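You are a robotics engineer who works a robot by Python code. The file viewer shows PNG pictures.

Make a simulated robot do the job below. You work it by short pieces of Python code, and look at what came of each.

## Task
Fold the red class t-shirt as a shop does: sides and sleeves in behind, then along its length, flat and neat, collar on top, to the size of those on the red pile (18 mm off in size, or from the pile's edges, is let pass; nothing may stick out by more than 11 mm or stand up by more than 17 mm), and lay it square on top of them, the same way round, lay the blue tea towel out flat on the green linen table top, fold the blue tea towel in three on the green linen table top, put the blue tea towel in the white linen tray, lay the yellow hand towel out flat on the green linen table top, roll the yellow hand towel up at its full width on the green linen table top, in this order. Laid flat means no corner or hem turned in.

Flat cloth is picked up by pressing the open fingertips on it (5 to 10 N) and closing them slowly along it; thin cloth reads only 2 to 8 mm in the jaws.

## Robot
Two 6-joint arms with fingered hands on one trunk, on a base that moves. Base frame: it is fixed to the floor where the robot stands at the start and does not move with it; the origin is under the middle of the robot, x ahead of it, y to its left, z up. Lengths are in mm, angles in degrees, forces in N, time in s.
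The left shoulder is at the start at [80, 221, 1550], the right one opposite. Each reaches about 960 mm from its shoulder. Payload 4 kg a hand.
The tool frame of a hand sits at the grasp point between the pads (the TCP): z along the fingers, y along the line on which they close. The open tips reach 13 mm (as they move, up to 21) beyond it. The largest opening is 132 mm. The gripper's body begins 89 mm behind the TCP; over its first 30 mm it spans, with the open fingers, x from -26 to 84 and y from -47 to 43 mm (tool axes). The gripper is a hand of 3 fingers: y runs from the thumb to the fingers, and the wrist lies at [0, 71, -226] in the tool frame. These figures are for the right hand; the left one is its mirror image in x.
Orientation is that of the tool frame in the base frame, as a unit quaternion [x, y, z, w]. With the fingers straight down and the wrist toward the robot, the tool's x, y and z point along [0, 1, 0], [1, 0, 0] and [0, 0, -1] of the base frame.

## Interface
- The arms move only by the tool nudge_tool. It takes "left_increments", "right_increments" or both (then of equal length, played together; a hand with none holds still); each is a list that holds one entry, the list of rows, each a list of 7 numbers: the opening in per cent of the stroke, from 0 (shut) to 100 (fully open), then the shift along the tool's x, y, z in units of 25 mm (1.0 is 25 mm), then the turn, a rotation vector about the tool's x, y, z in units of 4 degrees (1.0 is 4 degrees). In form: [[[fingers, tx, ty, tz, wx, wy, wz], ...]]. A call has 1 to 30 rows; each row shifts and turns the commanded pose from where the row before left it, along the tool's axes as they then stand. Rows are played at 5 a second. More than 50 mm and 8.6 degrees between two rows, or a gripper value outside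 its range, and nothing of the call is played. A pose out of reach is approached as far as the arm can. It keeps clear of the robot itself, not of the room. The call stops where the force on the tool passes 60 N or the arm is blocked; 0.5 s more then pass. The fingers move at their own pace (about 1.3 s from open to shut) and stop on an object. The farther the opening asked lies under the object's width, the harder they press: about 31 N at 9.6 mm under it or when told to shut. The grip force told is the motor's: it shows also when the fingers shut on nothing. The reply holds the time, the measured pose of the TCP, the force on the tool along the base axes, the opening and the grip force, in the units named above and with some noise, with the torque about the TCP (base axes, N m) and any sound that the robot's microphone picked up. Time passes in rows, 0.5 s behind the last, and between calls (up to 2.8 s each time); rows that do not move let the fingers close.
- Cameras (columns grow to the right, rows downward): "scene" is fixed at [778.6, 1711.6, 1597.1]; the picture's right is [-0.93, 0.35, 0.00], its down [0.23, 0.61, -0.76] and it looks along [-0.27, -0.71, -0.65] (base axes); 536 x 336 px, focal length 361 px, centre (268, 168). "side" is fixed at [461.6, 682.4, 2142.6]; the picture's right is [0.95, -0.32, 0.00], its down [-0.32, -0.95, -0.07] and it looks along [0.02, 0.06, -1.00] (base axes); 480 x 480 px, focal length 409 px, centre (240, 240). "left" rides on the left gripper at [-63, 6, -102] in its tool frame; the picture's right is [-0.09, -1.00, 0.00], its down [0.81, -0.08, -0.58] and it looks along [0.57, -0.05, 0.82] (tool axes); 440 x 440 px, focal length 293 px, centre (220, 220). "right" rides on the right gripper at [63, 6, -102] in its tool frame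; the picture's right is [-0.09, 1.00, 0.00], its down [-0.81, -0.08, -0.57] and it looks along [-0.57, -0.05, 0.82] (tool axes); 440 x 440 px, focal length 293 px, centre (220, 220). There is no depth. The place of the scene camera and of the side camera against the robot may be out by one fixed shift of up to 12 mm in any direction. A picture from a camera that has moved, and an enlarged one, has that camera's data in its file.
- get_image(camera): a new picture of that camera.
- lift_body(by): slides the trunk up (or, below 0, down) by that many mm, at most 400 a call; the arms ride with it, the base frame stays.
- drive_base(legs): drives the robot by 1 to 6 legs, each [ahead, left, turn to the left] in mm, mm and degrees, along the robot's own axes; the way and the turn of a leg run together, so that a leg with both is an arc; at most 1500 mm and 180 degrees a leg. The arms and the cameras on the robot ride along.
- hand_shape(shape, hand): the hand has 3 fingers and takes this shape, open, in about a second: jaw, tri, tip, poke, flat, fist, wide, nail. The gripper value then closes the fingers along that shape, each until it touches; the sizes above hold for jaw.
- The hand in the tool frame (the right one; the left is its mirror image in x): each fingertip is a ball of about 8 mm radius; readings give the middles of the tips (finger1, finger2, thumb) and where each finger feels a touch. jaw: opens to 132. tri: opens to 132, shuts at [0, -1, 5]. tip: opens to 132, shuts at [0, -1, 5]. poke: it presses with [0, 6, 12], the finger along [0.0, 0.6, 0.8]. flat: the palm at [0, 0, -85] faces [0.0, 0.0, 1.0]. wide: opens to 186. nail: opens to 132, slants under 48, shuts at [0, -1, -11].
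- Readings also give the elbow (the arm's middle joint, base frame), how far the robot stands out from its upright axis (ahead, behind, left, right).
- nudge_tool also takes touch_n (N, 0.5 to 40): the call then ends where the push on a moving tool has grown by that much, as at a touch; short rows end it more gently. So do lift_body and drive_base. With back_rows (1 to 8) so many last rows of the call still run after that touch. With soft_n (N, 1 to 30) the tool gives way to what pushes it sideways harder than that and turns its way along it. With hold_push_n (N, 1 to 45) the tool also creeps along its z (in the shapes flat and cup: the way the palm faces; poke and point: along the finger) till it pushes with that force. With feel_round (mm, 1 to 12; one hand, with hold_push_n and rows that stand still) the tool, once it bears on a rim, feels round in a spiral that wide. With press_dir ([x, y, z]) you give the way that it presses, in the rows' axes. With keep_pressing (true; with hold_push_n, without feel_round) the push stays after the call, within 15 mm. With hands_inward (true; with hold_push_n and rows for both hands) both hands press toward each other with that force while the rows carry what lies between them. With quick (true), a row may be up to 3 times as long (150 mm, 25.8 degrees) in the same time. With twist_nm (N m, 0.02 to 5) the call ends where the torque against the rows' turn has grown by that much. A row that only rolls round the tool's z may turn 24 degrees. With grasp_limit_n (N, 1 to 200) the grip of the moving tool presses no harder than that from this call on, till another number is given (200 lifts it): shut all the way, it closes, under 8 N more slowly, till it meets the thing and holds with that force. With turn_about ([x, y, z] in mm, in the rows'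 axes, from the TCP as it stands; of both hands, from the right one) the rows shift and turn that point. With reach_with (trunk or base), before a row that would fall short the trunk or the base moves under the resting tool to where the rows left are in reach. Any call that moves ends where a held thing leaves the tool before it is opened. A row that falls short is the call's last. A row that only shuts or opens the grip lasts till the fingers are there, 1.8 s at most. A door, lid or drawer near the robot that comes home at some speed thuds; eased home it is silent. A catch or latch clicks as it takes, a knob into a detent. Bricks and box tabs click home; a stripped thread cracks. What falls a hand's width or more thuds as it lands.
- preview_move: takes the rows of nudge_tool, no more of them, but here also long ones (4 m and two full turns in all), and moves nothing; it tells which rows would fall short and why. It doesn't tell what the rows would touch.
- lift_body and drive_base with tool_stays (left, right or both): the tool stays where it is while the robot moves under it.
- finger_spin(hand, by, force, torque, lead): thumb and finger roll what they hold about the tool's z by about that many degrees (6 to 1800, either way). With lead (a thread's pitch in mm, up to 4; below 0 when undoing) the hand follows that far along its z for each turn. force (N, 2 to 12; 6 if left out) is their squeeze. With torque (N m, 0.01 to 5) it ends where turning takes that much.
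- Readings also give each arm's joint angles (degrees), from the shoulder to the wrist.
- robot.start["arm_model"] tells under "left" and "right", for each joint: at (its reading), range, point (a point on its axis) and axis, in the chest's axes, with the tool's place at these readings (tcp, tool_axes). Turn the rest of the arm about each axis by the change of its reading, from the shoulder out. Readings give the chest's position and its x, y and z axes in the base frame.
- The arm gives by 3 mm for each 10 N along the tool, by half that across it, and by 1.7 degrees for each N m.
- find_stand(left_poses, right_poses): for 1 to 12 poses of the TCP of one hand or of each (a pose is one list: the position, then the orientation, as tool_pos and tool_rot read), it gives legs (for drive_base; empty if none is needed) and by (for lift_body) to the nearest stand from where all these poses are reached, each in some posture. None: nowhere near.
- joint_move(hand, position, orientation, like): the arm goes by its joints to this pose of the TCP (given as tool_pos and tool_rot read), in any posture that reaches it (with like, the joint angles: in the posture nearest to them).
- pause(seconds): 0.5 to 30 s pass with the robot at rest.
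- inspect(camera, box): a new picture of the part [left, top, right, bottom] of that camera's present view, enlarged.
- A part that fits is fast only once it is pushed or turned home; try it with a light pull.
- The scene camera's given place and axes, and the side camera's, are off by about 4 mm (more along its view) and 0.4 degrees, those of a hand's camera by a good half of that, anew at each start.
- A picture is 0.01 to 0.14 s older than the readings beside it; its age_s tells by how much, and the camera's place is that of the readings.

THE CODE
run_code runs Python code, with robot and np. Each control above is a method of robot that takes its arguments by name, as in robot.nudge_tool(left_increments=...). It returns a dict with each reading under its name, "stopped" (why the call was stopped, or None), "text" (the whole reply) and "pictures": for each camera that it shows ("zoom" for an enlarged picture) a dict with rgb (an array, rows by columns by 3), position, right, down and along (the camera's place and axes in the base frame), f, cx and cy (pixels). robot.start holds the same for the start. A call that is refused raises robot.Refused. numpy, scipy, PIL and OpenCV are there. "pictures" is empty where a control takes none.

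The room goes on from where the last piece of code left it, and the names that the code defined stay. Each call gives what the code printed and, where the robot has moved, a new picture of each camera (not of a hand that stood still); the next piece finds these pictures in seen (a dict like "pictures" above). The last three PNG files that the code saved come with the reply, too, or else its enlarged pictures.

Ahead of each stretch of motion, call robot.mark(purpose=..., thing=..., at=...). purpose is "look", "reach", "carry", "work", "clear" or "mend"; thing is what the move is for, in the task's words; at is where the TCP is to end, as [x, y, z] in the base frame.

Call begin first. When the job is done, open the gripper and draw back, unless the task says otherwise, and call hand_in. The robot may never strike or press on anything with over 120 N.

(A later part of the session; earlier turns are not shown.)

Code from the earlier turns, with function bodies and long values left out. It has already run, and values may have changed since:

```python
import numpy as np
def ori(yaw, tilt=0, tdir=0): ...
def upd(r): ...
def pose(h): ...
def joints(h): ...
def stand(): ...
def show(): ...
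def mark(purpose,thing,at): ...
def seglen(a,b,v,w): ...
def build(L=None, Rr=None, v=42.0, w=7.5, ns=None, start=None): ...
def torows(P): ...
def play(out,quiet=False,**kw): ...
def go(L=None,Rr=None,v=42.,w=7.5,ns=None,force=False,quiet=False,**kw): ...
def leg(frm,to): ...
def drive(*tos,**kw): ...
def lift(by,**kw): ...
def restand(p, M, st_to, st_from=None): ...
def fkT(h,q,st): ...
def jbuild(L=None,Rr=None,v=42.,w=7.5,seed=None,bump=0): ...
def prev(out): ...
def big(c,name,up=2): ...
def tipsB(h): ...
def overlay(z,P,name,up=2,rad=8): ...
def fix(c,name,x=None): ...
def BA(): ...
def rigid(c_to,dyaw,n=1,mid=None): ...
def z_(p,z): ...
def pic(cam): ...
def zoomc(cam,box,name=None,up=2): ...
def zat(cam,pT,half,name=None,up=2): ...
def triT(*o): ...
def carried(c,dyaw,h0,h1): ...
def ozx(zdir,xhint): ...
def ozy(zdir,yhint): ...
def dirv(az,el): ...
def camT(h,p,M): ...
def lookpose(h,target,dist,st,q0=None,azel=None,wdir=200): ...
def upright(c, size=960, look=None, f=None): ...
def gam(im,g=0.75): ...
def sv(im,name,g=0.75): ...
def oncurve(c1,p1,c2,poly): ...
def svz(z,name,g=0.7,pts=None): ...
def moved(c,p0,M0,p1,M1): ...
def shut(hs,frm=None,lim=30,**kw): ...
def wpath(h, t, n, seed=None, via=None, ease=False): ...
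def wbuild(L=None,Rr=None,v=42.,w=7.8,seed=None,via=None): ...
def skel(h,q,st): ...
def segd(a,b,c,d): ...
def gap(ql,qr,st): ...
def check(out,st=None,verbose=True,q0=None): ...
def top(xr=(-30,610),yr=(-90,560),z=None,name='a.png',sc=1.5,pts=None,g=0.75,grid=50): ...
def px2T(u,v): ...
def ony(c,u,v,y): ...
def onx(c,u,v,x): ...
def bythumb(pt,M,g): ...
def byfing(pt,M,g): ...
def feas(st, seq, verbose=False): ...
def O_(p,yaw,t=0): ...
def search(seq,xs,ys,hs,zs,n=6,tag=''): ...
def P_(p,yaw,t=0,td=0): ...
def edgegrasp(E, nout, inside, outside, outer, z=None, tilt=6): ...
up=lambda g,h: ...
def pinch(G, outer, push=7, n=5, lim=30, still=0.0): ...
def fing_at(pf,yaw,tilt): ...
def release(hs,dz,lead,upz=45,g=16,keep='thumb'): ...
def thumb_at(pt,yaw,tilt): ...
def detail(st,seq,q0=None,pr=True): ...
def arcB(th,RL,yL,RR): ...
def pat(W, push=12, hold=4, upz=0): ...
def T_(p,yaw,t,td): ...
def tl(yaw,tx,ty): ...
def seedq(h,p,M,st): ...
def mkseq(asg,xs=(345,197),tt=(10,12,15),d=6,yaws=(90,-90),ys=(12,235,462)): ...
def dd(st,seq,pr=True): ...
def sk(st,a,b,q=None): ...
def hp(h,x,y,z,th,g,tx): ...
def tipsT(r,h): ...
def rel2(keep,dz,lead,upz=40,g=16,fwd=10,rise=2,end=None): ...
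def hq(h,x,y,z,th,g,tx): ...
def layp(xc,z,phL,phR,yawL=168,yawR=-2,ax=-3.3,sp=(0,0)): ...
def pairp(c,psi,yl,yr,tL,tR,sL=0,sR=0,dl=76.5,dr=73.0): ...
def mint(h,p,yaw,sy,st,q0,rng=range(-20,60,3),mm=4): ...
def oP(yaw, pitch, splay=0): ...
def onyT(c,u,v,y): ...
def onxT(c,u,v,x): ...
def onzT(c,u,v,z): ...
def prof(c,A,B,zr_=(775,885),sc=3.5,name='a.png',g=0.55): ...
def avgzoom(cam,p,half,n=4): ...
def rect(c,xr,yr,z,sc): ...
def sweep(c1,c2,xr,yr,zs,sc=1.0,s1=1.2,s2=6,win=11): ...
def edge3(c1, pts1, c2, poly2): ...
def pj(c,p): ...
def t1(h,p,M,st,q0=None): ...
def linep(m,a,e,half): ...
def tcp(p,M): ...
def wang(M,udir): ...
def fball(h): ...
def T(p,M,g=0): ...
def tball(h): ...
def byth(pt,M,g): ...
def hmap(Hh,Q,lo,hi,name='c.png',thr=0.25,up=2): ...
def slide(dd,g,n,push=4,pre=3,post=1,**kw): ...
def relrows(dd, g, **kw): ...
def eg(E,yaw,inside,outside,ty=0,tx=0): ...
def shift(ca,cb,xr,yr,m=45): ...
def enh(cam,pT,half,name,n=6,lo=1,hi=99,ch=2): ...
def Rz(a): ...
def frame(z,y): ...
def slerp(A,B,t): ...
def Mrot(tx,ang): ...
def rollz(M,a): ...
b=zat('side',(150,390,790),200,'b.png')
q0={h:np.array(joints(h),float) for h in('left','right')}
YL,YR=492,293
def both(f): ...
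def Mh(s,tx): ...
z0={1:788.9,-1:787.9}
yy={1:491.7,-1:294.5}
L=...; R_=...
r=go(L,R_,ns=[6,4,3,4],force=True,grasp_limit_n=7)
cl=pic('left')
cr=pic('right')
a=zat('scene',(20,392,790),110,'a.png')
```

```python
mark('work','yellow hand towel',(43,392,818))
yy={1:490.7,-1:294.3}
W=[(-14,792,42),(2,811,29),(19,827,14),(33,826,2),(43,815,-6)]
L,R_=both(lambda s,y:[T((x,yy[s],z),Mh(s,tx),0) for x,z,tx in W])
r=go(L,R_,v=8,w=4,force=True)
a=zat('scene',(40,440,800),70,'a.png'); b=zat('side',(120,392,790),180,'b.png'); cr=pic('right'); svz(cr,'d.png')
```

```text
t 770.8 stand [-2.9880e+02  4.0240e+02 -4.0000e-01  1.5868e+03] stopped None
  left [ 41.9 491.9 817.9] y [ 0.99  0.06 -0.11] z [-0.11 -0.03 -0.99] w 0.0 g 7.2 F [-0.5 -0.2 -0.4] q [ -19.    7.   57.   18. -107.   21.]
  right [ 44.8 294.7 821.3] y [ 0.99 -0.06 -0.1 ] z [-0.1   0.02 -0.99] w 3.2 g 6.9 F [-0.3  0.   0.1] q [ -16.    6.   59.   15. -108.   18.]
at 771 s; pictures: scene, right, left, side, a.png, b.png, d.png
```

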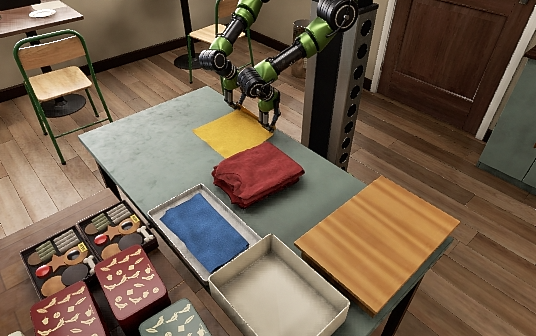

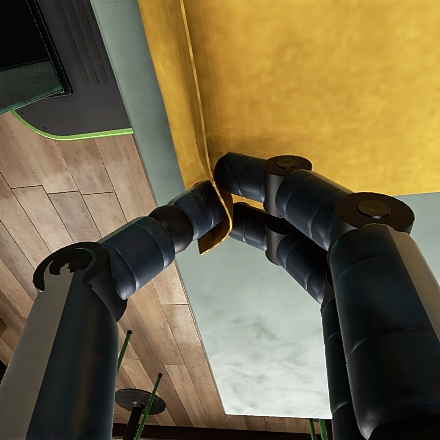

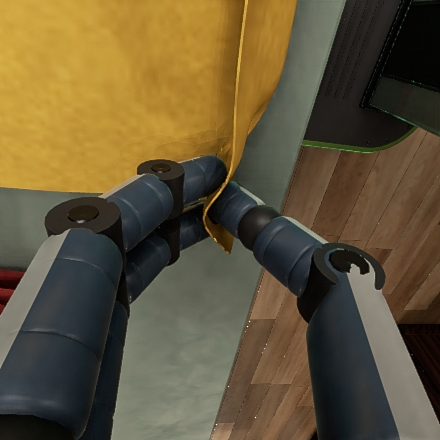

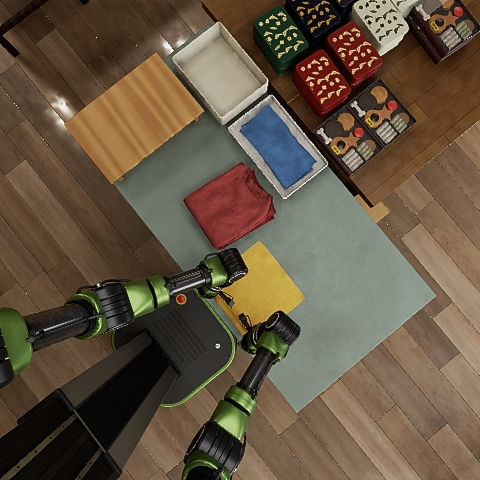

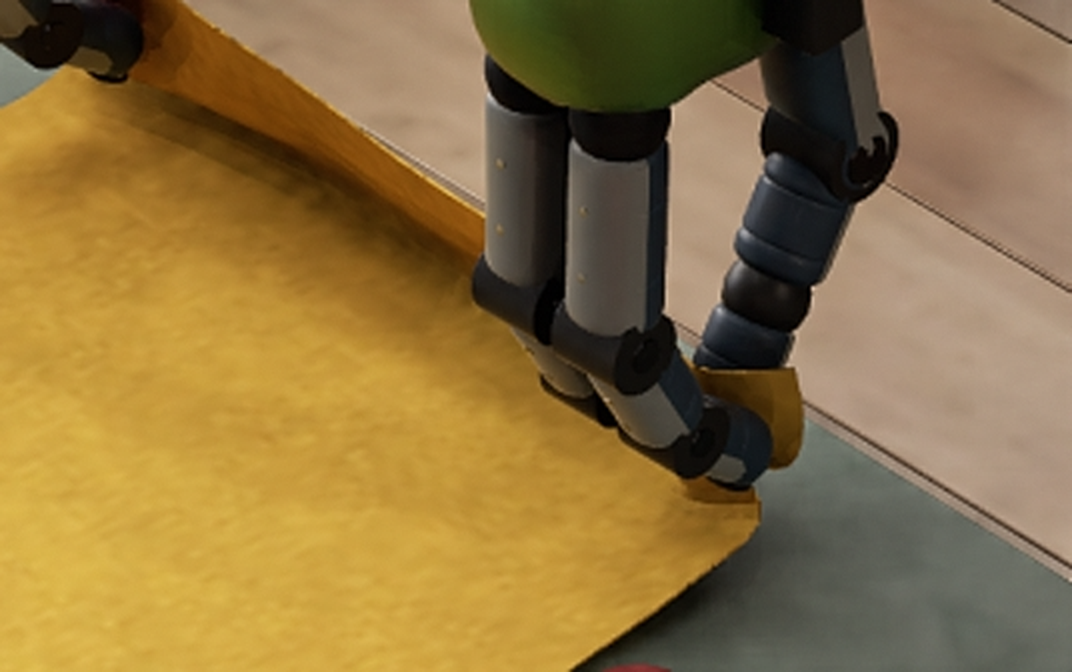

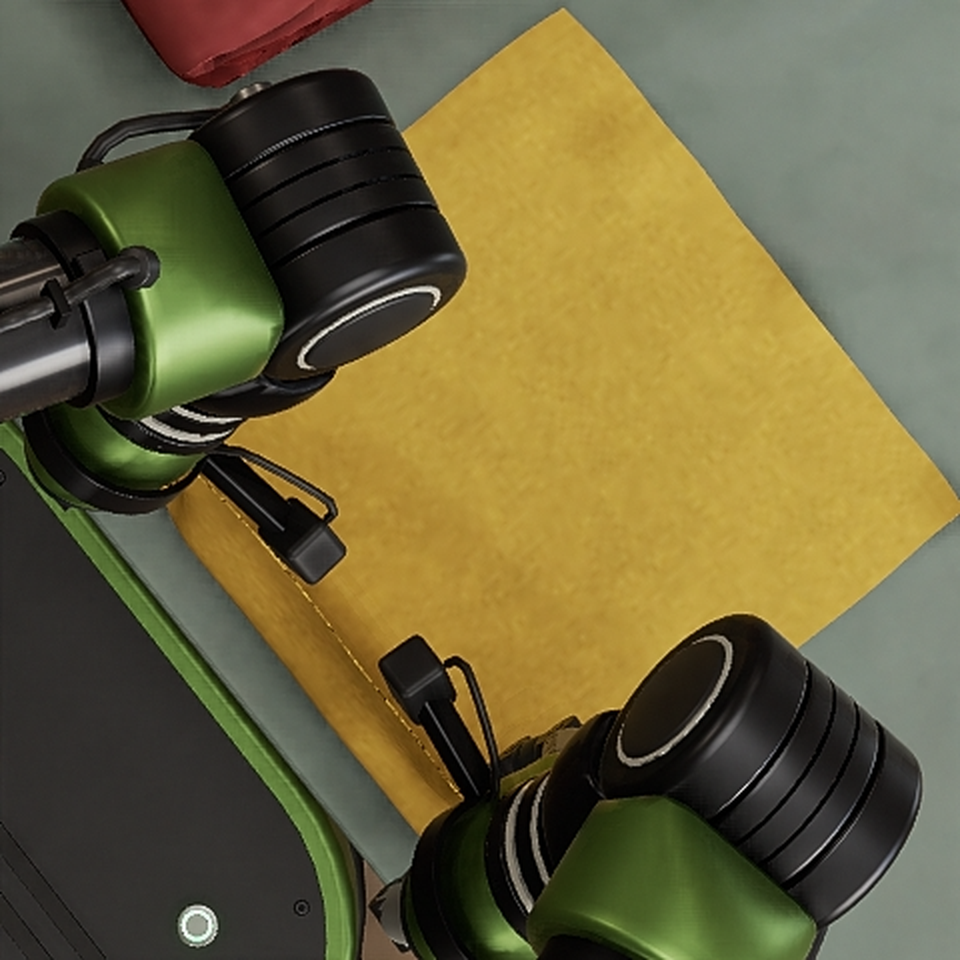

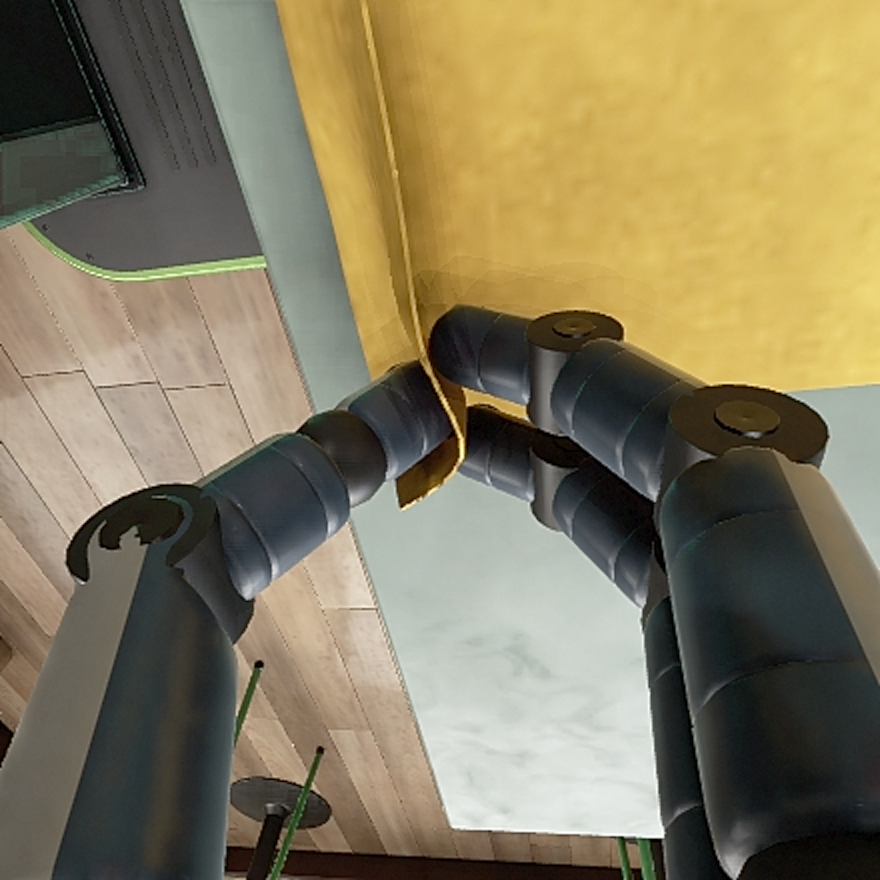

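```python
print('rear',[onzT(b,*uv,792) for uv in [(185,540),(290,665),(410,825)]],[onzT(cr,*uv,792) for uv in [(278,10),(325,200),(365,370)]])
print('hem',[h[0] for h in edge3(b,[(215,492),(270,555),(335,632),(400,715),(455,790)],a,[(183,5),(270,65),(365,132),(485,212),(600,295),(690,360)])])
print('far',onzT(b,563,8,783),onzT(b,800,290,783))
```

```text
rear [array([ 19.2, 445.6, 792. ]), array([ 21. , 384.7, 792. ]), array([ 18.9, 310.4, 792. ])] [array([ 22.4, 364.8, 792. ]), array([ 22.4, 331.4, 792. ]), array([ 21.9, 290. , 792. ])]
hem [array([ 41.7, 453.2, 821.2]), array([ 43.2, 422.9, 824.7]), array([ 44.6, 386.3, 827.4]), array([ 44.6, 348.2, 829.6]), array([ 40.5, 315.8, 824.2])]
far [256.4 512.6 783. ] [259.1 372.7 783. ]
at 771 s; pictures: none, as the robot has not moved
```

```python
q0={h:np.array(joints(h),float) for h in('left','right')}
def Ms(s,tx,sp,roll=0):
    # jaw line along x; sp: tips lean inward; tx: forward lean; roll>0 lowers the fingers
    z=np.array([np.sin(np.radians(tx))*np.cos(np.radians(sp)),-s*np.sin(np.radians(sp)),-np.cos(np.radians(tx))*np.cos(np.radians(sp))])
    M=frame(z,[np.cos(np.radians(tx)),0,np.sin(np.radians(tx))])
    A,B=rollz(M,roll),rollz(M,-roll)
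    return A if (A[2,1]<B[2,1])==(roll>0) else B
def tips3(w):
    p,M,g=w; d=g*.66+8
    return [(p+M@np.array(v)).round(1) for v in ([12,d,5],[-12,d,5],[0,-d,4])]
for sp,tx,ro in [(30,-10,0),(30,-5,10),(35,-5,15),(40,0,20),(20,-10,0)]:
    wl=bythumb((37,495,802),Ms(1,tx,sp,ro),22); wr=bythumb((37,290,802),Ms(-1,tx,sp,ro),22)
    print(sp,tx,ro,sk(stand(),wl[:2],wr[:2],q0)[:2],tips3(wl))
```

```text
30 -10 0 ([('l', 0, 16, [-1, 19, 27, 24, -99, -15]), ('r', 0, 16, [0, 20, 26, 22, -99, -17])], (148, 3, 3)) [array([ 80.2, 504.9, 787.4]), array([ 82.2, 484.1, 799.2]), array([ 37., 495., 802.])]
30 -5 10 ([('l', 0, 14, [1, 13, 38, 29, -101, -8]), ('r', 0, 14, [2, 13, 37, 27, -101, -10])], (155, 3, 3)) [array([ 78.2, 511.5, 787.7]), array([ 83.4, 491. , 799.1]), array([ 37., 495., 802.])]
35 -5 15 ([('l', 0, 17, [5, 18, 26, 32, -98, -13]), ('r', 0, 17, [6, 19, 23, 30, -98, -14])], (160, 3, 3)) [array([ 76. , 513.5, 784.4]), array([ 83.4, 494.5, 797.1]), array([ 37., 495., 802.])]
40 0 20 ([('l', 0, 19, [8, 17, 23, 35, -96, -18]), ('r', 0, 17, [10, 20, 19, 33, -96, -20])], (165, 3, 3)) [array([ 75.2, 514.8, 784.1]), array([ 83.4, 497.5, 798.6]), array([ 37., 495., 802.])]
20 -10 0 ([('l', 0, 13, [-7, 15, 37, 21, -102, -4]), ('r', 0, 12, [-5, 16, 37, 20, -103, -5])], (111, 4, 4)) [array([ 80.5, 505.9, 789.2]), array([ 81.9, 483.4, 797.3]), array([ 37., 495., 802.])]
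at 771 s; pictures: none, as the robot has not moved
```

```python
yt={1:494,-1:292}
L,R_=both(lambda s,y:[bythumb((36,492 if s>0 else 294.5,815),Mh(s,-6),12),bythumb((40,yt[s]-s,811),Ms(s,-9,13),20),bythumb((40,yt[s],803.5),Ms(s,-10,25),22)])
r=go(L,R_,ns=[3,4,4],force=True)
for h in ('left','right'): print(h,tipsT(r,h))
a=zat('scene',(55,450,795),70,'a.png'); b=zat('side',(60,392,790),130,'b.png'); cl=pic('left'); cr=pic('right'); svz(cr,'d.png')
```

```text
t 773.5 stand [-2.9870e+02  4.0230e+02 -4.0000e-01  1.5876e+03] stopped None
  left [ 64.2 494.1 802.9] y [ 0.98 -0.   -0.18] z [-0.16 -0.42 -0.89] w 28.8 g 0.0 F [ 0.6 -0.   1.3] q [  -5.   17.   33.   23. -101.   -8.]
  right [ 64.9 288.9 801.6] y [ 0.99  0.01 -0.17] z [-0.16  0.43 -0.89] w 28.9 g 0.1 F [0.8 0.  3.7] q [  -2.   18.   32.   21. -101.  -12.]
left [array([ 86.7, 481.2, 799.6]), array([ 83.8, 503. , 790. ]), array([ 39.9, 492.6, 804.4])]
right [array([ 87.7, 302.2, 798.2]), array([ 84.8, 280.5, 788.5]), array([ 41.5, 290.8, 801.5])]
at 774 s; pictures: scene, right, left, side, a.png, b.png, d.png
```

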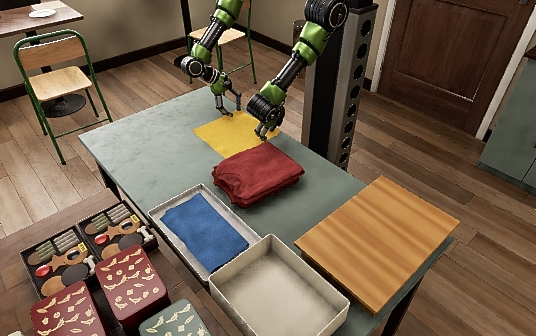

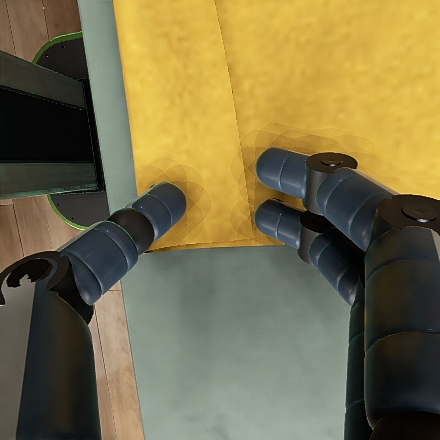

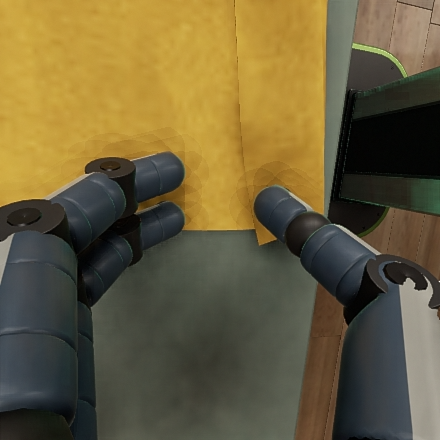

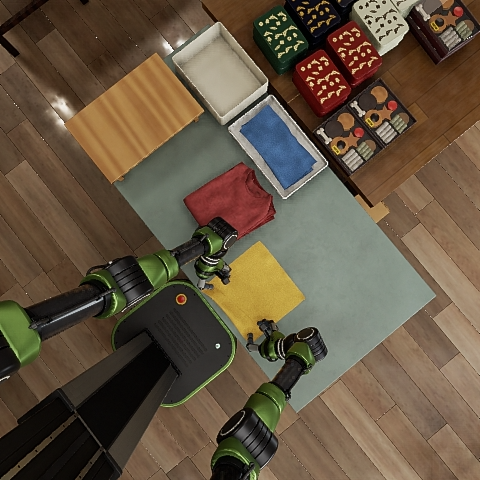

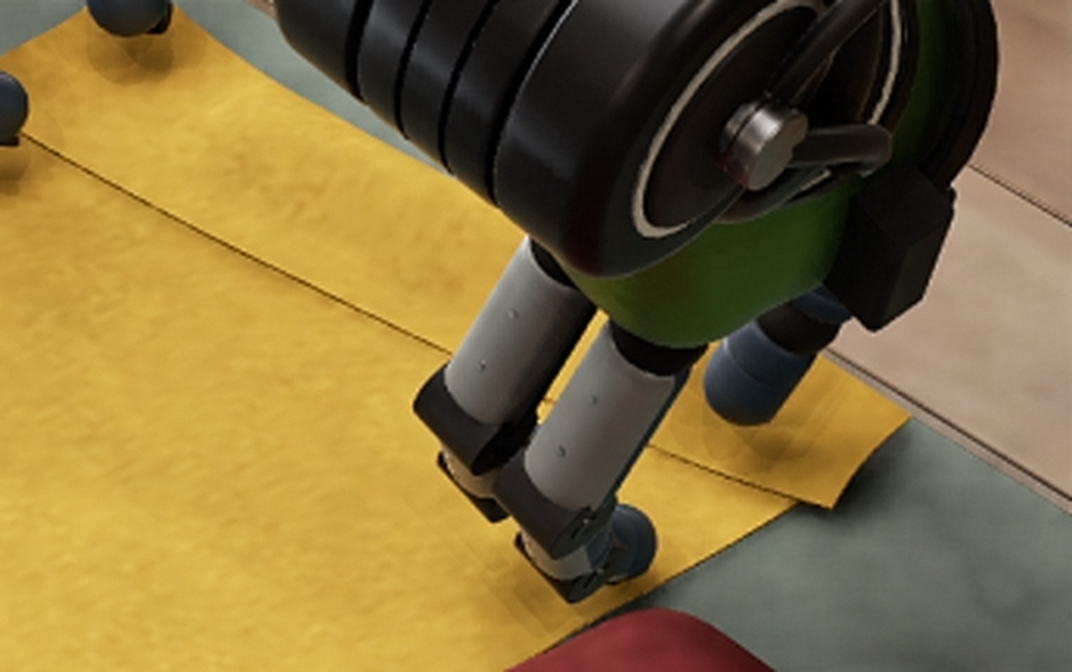

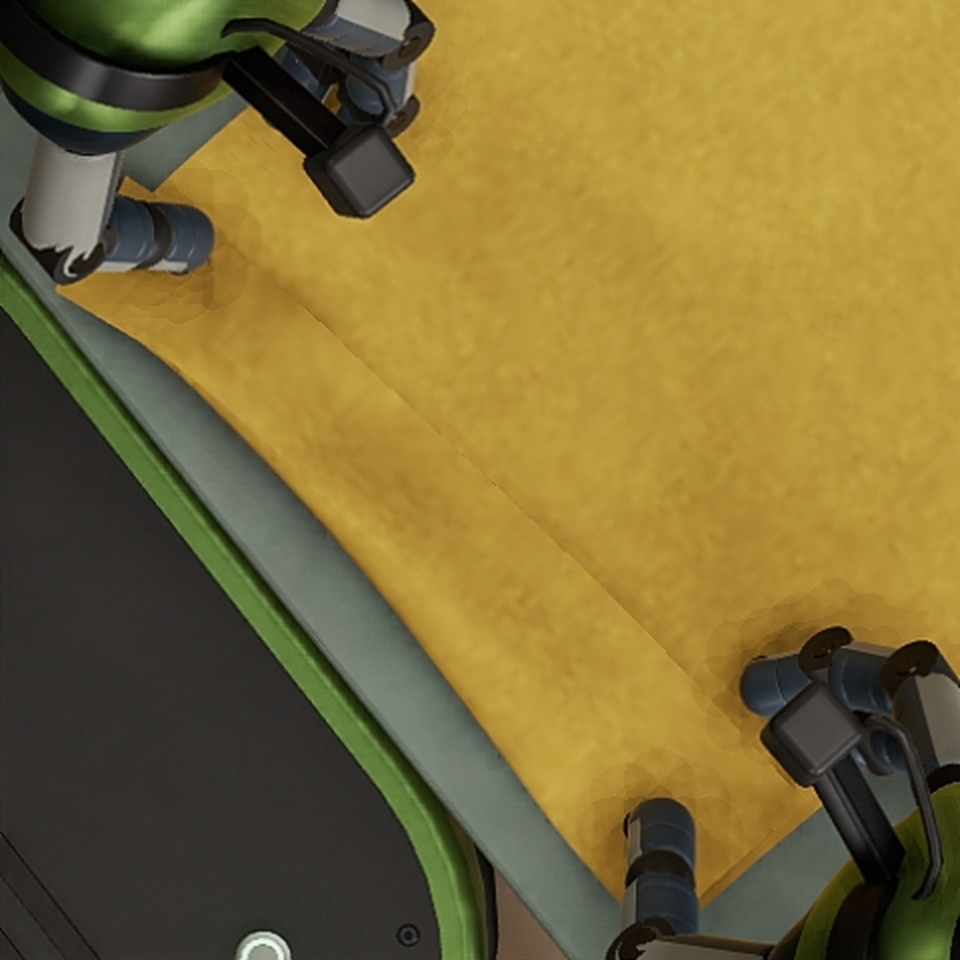

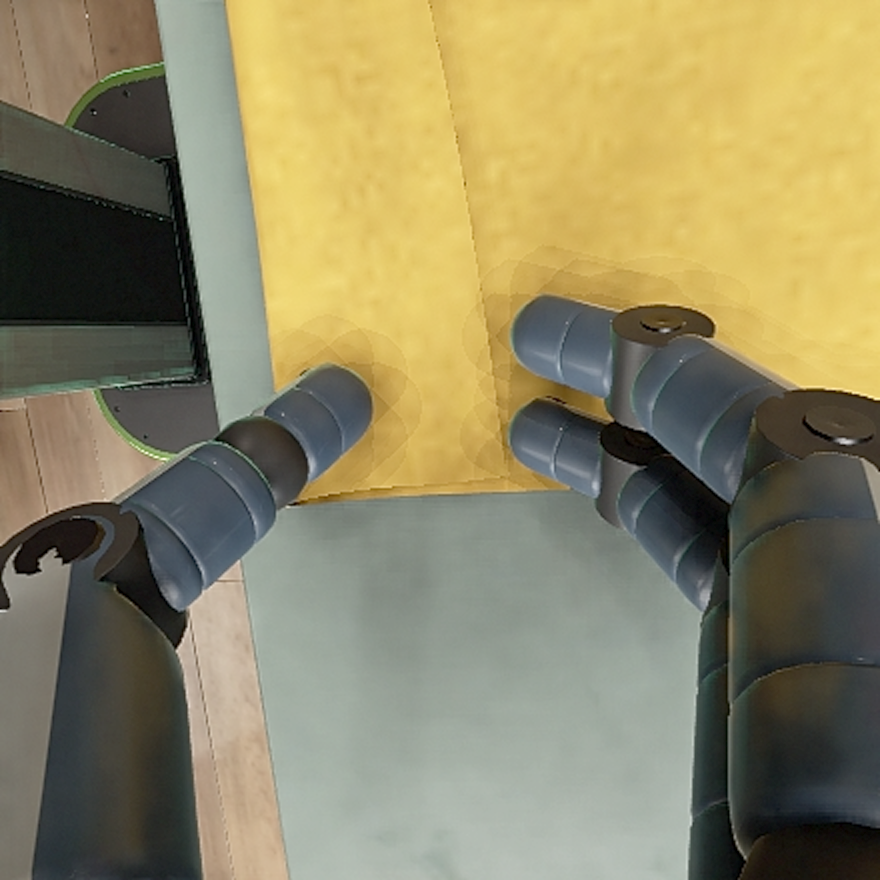

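```python
svz(cl,'c.png')
print('hem',[h[0] for h in edge3(b,[(290,290),(350,347),(430,420),(500,487),(570,555),(640,625),(700,685)],a,[(22,135),(130,195),(290,275),(450,352),(650,446),(833,508)])])
print('L corner',triT((a,833,508),(cl,518,491)),'L rear',triT((a,911,417),(b,57,289)))
print('R corner',onzT(cr,510,477,785),onzT(cr,465,200,785),'R rear',onzT(cr,275,390,790),onzT(cr,228,10,790))
print('rear',[onzT(b,*uv,790) for uv in [(130,335),(220,410),(330,527),(440,675),(540,805),(620,905)]])
print('L hem',[onzT(cl,*uv,785) for uv in [(470,10),(478,250),(500,400),(518,491)]],'L rear',[onzT(cl,*uv,790) for uv in [(654,20),(650,250),(648,420)]],'L side',onzT(cl,440,461,783))
```

```text
hem [array([ 50.2, 465.9, 781.1]), array([ 53.3, 443.7, 780.7]), array([ 58. , 414.6, 780.7]), array([ 61.4, 388.6, 780.1]), array([ 64.8, 362.3, 779.9]), array([ 67.7, 335.8, 779.1]), array([ 70.4, 313. , 779.7])]
L corner (array([ 37.6, 518.4, 782.6]), [0.9, 0.9]) L rear (array([  1.5, 505.4, 782.1]), [0.7, 0.7])
R corner [ 75.4 271.3 785. ] [ 69.3 333.9 785. ] R rear [ 20.9 295.6 790. ] [ 21.4 378.1 790. ]
rear [array([  9.6, 483.7, 790. ]), array([ 16. , 452.7, 790. ]), array([ 19.6, 409.6, 790. ]), array([ 18.1, 360.3, 790. ]), array([ 17.4, 316.5, 790. ]), array([ 17.6, 282.4, 790. ])]
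L hem [array([ 62.5, 411.8, 785. ]), array([ 55.8, 460.3, 785. ]), array([ 46.7, 494.5, 785. ]), array([ 39.4, 517.3, 785. ])] L rear [array([ 22.2, 408.4, 790. ]), array([ 15.2, 456.2, 790. ]), array([  9. , 496.6, 790. ])] L side [ 59.9 510.7 783. ]
at 774 s; pictures: c.png
```

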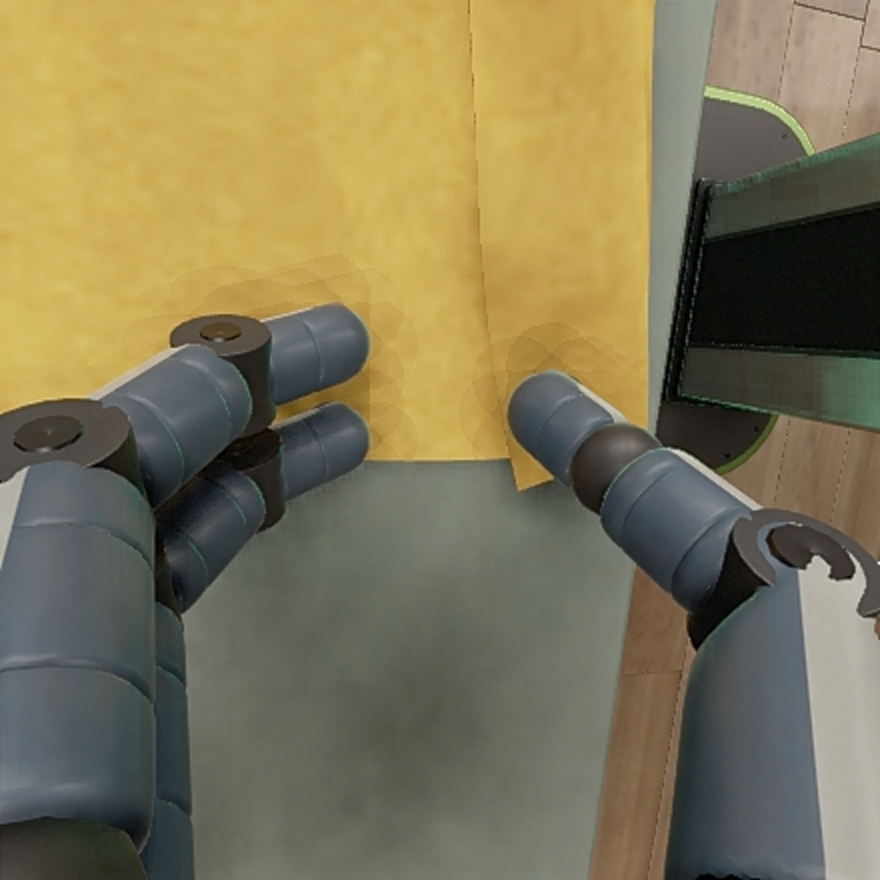

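```python
c1=avgzoom('side',(45,380,788),85,6); c2=avgzoom('scene',(45,380,788),62,6)
H,Q=sweep(c1,c2,(5,95),(310,450),np.arange(778,806,0.5))[:2]
for x in range(15,95,5):
    print(x,' '.join('%5s'%(('%.1f'%(H[x-5,y-310]-780)) if Q[x-5,y-310]>0.3 else '.') for y in range(320,450,12)))
print('rear silhouette',[h[0] for h in edge3(b,[(330,527),(440,675),(540,805)],a,[(172,5),(250,65),(340,115),(445,172),(520,220)])])
print({k:v for k,v in r.items() if 'torque' in k or 'force' in k})
a2=zat('scene',(30,505,790),40,'a.png'); a3=zat('scene',(40,290,790),50,'b.png')
```

```text
15     .     .  -0.5  -1.0  -1.0  -0.5  -0.5  -0.5  -0.5   0.0  -0.5
20     .     .  -0.5  -0.5  -0.5  -0.5  -0.5  -0.5   0.0   0.0  -0.5
25     .     .  -0.5  -0.5  -0.5  -0.5   0.0   0.0   0.0   0.0   0.0
30     .     .   0.0  -0.5  -0.5  -0.5   0.0   0.0   0.0   0.0   0.0
35     .     .   0.0  -0.5   0.0   0.0   0.0   0.0   0.0   0.5   0.0
40     .     .   0.0   0.0   0.0   0.0   0.0   0.0   0.5   0.5   0.0
45     .     .     .   0.0   0.0   0.0   0.0   0.0   0.5   0.5   0.5
50     .     .     .   0.0   0.0   0.0   0.0   0.5   0.5   1.0   0.5
55     .     .     .     .   0.0   0.0   0.5   4.5   2.0   1.0   1.0
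60     .     .     .     .   0.0   9.5  11.0  10.5   9.0   7.0   1.5
65     .     .     .     .   8.0   9.5  11.0  11.5  11.5  13.0   1.0
70     .     .     .   8.0   8.0  10.5  11.0  11.5  13.0  15.0  16.5
75     .     .     .   8.0   8.0  11.0  11.5  12.5  13.0  15.0  17.5
80     .     .     .   8.0  11.0  11.0  12.0  13.0  14.0  15.0  18.5
85     .     .     .     .  11.5  12.0  12.5  14.0  14.0  15.0  18.5
90     .     .     .     .  11.5  12.0  14.0  14.0  14.0  16.5  19.5
rear silhouette [array([ 22.1, 408. , 792. ]), array([ 17.6, 359.6, 784.2]), array([ 16.4, 315.2, 779.9])]
{'left_ft_force': [0.6, 0.2, 1.3], 'left_wrist_torque': [0.03, -0.05, 0.0], 'left_grip_force': 0.0, 'right_ft_force': [0.7, 0.3, 3.7], 'right_wrist_torque': [0.02, -0.06, -0.03], 'right_grip_force': 0.1}
at 774 s; pictures: a.png, b.png
```

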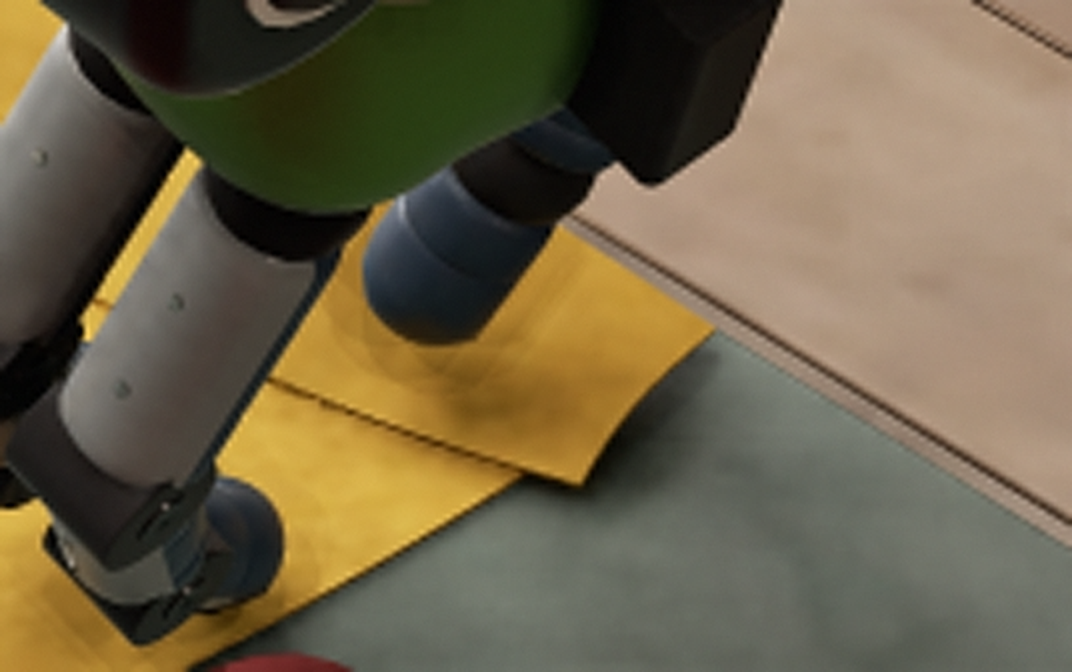

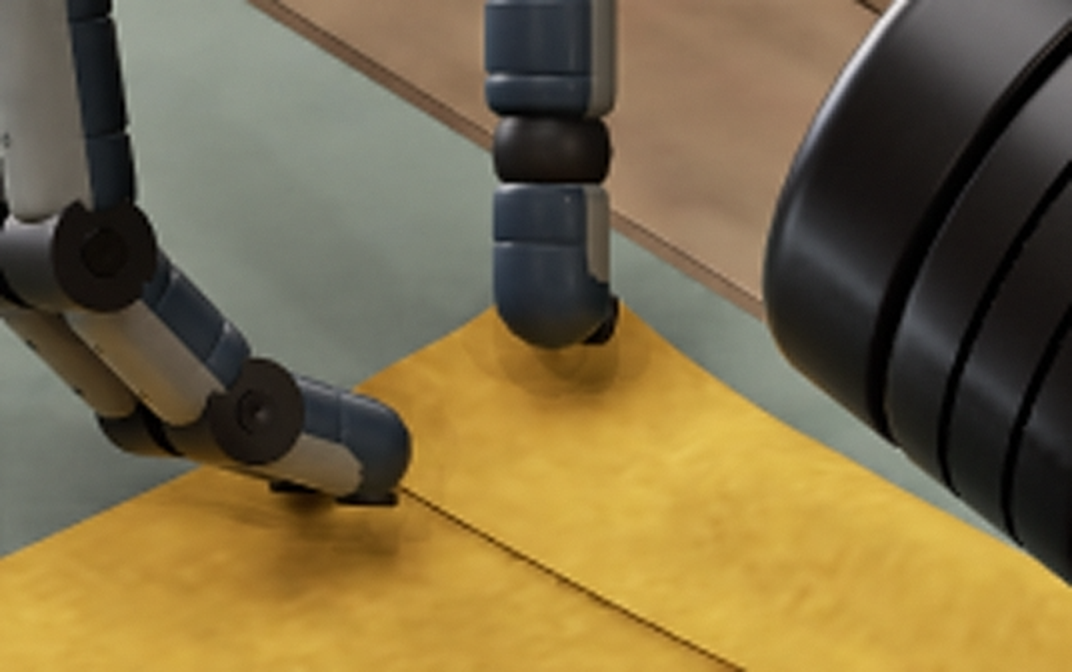

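```python
def avgpic(cam,n=5):
    zs=[pic(cam) for _ in range(n)]; z=dict(zs[0]); z['rgb']=np.mean([q['rgb'].astype(float) for q in zs],0).astype(np.uint8); return z
c1=avgzoom('side',(45,390,788),110,6)
for cam,yr in (('right',(305,385)),('left',(400,480))):
    c2=avgpic(cam)
    H,Q=sweep(c1,c2,(10,100),yr,np.arange(778,802,0.5),s1=1.0,s2=4,win=6)[:2]
    print(cam)
    for x in range(22,98,5):
        print(x,' '.join('%5s'%(('%.1f'%(H[x-10,y-yr[0]]-780)) if Q[x-10,y-yr[0]]>0.35 else '.') for y in range(yr[0]+8,yr[1]-4,10)))
```

```text
right
22     .     .   0.5   2.0   2.0   2.0   2.0
27     .     .   0.0   2.0   2.0   2.0   2.5
32     .     .   0.0   2.0   0.5   0.5   1.5
37     .  -2.0  -1.0   1.0   0.0   0.0  -2.0
42     .  -1.0  -0.5   2.0   0.0   0.0  -2.0
47     .     .   1.5   2.0   2.0   0.0  -2.0
52     .   4.0   2.5   2.5   2.5   2.0   0.0
57     .   4.0   4.0   3.5   3.0   2.0   1.0
62     .     .   4.5   4.0   3.5   3.0   1.5
67     .     .   5.5   5.0   4.5   3.5   2.5
72     .     .   8.0   7.0   5.5   5.5   3.0
77   1.5   7.5   9.0   7.0   5.5   5.5   3.0
82   1.5   5.5   5.5   4.0   3.0   3.0   2.5
87   4.0   5.0   5.0   3.5   3.0   2.0   1.5
92   4.5   5.0   5.0   4.0   3.0   2.0   1.5
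97   4.5   5.5   5.0   4.0   3.0   2.5   1.5
left
22     .     .     .     .     .     .     .
27     .     .     .     .     .     .     .
32     .     .     .     .     .     .     .
37     .   4.5     .     .     .     .     .
42   1.5     .     .     .     .     .     .
47  -2.0     .     .     .     .     .     .
52  -2.0     .     .     .     .     .     .
57     .     .     .     .     .     .     .
62     .     .     .     .     .     .     .
67   0.0  -2.0     .     .     .     .     .
72   0.0   3.5     .     .     .     .     .
77   0.0   9.5   9.5  11.5   9.5   7.0     .
82   9.5  10.5  10.5   9.5   8.0   7.0   6.5
87  10.5  10.5  10.0   9.0   8.0   6.5   5.5
92  10.5  10.5  10.0   9.0   8.0   6.5   4.0
97  10.5  10.5  10.0   9.0   8.0   7.0   4.0
at 774 s; pictures: 1111_zoom.png, 1112_zoom.png, 1113_zoom.png
```

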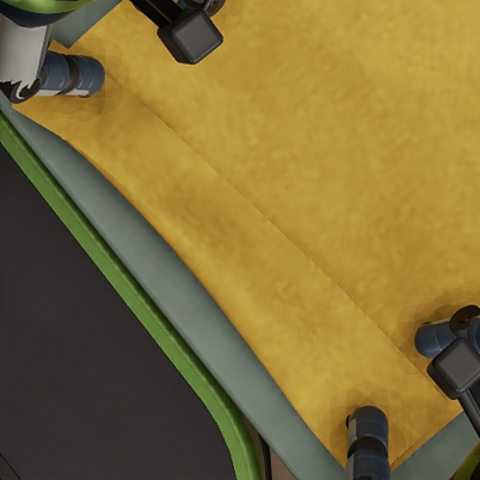

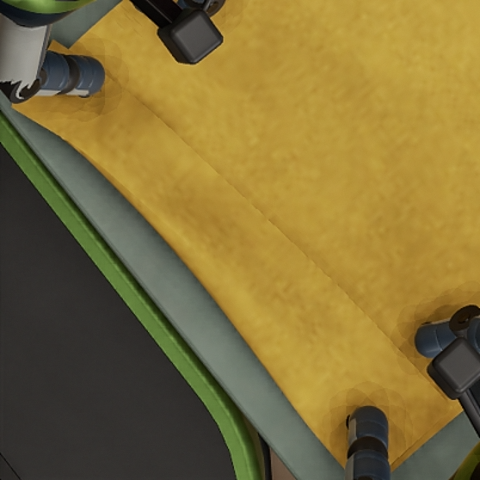

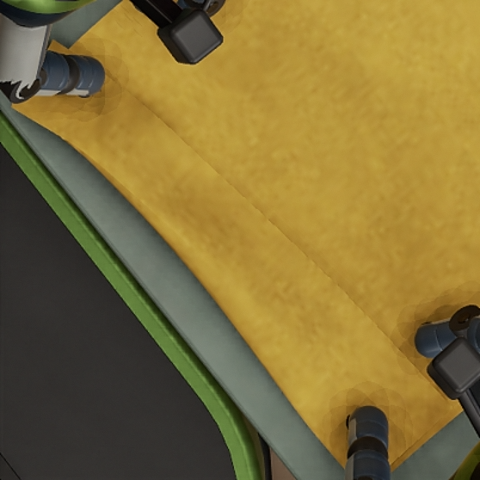

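```python
c1=avgzoom('side',(45,380,788),85,6); c2=avgzoom('scene',(45,380,788),62,6)
H,Q=sweep(c1,c2,(5,95),(310,450),np.arange(776,806,0.5),s1=1.0,s2=4,win=5)[:2]
Hh=H[::-1,::-1]; Qq=Q[::-1,::-1]
for x in range(15,90,4):
    print(x,' '.join('%5s'%(('%.1f'%(Hh[x-5,y-310]-780)) if Qq[x-5,y-310]>0.35 else '.') for y in range(320,450,12)))
```

```text
15  -1.0  15.0  11.5  11.0  10.5   9.5   8.0   7.5   7.0     .     .
19  -0.5  15.0  11.5  11.5  11.5   9.5   8.0   7.5     .     .     .
23   0.0  15.0  11.5  11.0  11.5   9.5   8.0   7.5     .     .     .
27   0.0   1.5   8.0  11.0  11.5   9.5   8.0   7.5     .     .     .
31   4.0   6.0   9.0  10.5  11.0   9.5   9.0   8.5     .     .     .
35   4.5   6.0   9.0  10.5  11.0   9.0   9.5     .     .     .  23.0
39   2.0   6.0   9.5   6.0  12.5   8.5   9.5     .     .     .  23.0
43   1.5     .   4.0   5.0  12.5   1.0   1.5   2.0     .     .  23.0
47   1.5   1.5   3.5   4.0   3.0   1.0   1.0   1.0     .   2.5  22.5
51   1.0   1.0   2.0   3.0   2.0   0.5   0.0   0.5     .  10.5  20.5
55   0.5   0.5   0.5   0.5   0.0   0.5  -0.5   0.0   0.5     .     .
59   0.0   0.0   0.0   0.0   0.0   0.5  -0.5   0.0   0.5     .     .
63   0.0   0.0   0.0   0.0   0.0   0.0  -0.5   0.0   0.0     .     .
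67   0.0   0.0   0.0   0.5   0.0   0.0  -0.5  -0.5  -0.5  18.0  19.0
71   0.0   0.5   0.0   0.5   0.0  -0.5  -0.5  -1.0     .  18.0  19.0
75  -0.5   1.0  -0.5   0.0  -0.5  -1.0  -1.0  -1.0  -0.5  18.0  19.0
79  -0.5  -0.5  -1.0  -0.5  -1.0  -1.0  -1.0  -1.0  -0.5  -0.5     .
83  -0.5  -1.0  -1.0  -1.0  -1.0  -1.0  -1.0  -1.0  -0.5  -1.0     .
87  -0.5  -0.5  -1.0  -1.0  -0.5  -0.5  -1.0  -1.0  -0.5  -1.0  23.5
at 774 s; pictures: 1133_zoom.png, 1134_zoom.png, 1135_zoom.png
```

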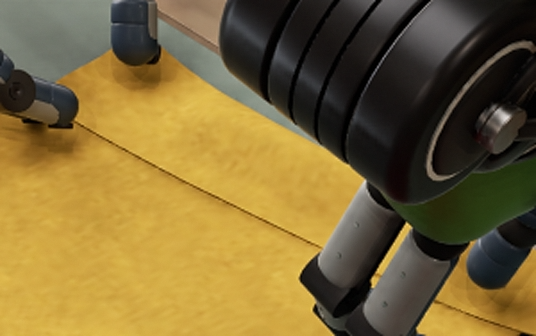

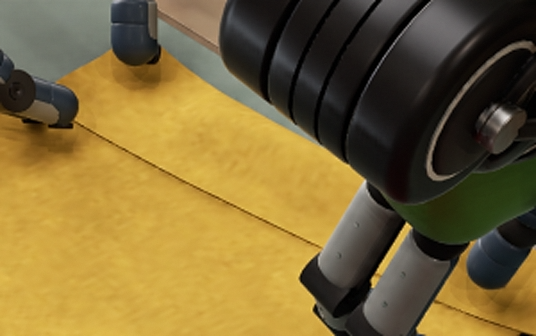

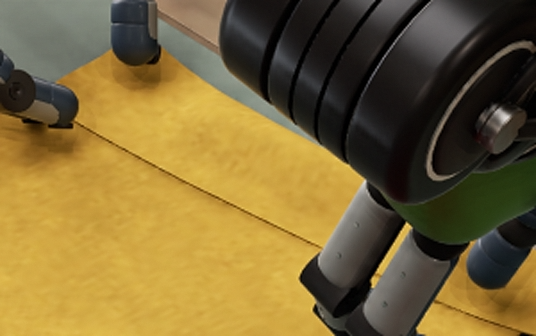

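```python
from scipy.optimize import least_squares
def tf(s,y,th,fi,sp=25):
    # thumb ball at (th[0],y,th[1]); outer finger ball at x=fi[0], z=fi[1]
    def mk(v): return bythumb((th[0],y,th[1]),Ms(s,v[0],sp),v[1])
    def res(v):
        t=tips3_(mk(v)); o=min(t[:2],key=lambda q:q[2]); return [o[0]-fi[0],o[2]-fi[1]]
    v=least_squares(res,[0.,20.]).x; w=mk(v); return (w[0],w[1],float(max(v[1],0)))
def tips3_(w):
    p,M,g=w; d=g*.66+8
    return [p+M@np.array(v) for v in ([12,d,5],[-12,d,5],[0,-d,4])]
YH={1:472,-1:312}; UT={1:2,-1:7}; UC={1:47,-1:56}
mark('work','yellow hand towel',(28,392,796))
cur={1:(40,494,84),-1:(41,291,85)}
L,R_=both(lambda s,y:[tf(s,cur[s][1],(cur[s][0],815),(cur[s][2],803)),tf(s,YH[s],(UT[s],812),(UC[s],808)),tf(s,YH[s],(UT[s],797),(UC[s],795)),tf(s,YH[s],(UT[s],792.2),(UC[s],789.8))])
r=go(L,R_,v=[10,18,10,4])
for h in ('left','right'): print(h,tipsT(r,h),r[h+'_wrist_torque'])
cl=pic('left'); cr=pic('right'); svz(cl,'c.png'); svz(cr,'d.png')
```

```text
t 775.7 stand [-2.9880e+02  4.0240e+02 -4.0000e-01  1.5868e+03] stopped None
  left [ 22.3 475.  797.4] y [ 1.   -0.    0.08] z [ 0.07 -0.42 -0.9 ] w 29.7 g 0.0 F [-0.7  0.5  1.3] q [-10.  -3.  63.  25. -94.  -5.]
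  right [ 30.4 312.  797.2] y [1.   0.   0.08] z [ 0.07  0.42 -0.91] w 32.3 g 0.0 F [0.5 0.8 3.9] q [ -7.  -1.  62.  23. -96.  -9.]
left [array([ 44.9, 462.1, 800. ]), array([ 46.4, 483.8, 789.5]), array([ -1.5, 473.6, 792.6])] [0.02, -0.03, -0.01]
right [array([ 54.2, 324.3, 798.5]), array([ 55.1, 303.4, 789.1]), array([  4.8, 313.1, 791.4])] [0.01, -0.1, 0.0]
at 776 s; pictures: scene, right, left, side, c.png, d.png
```

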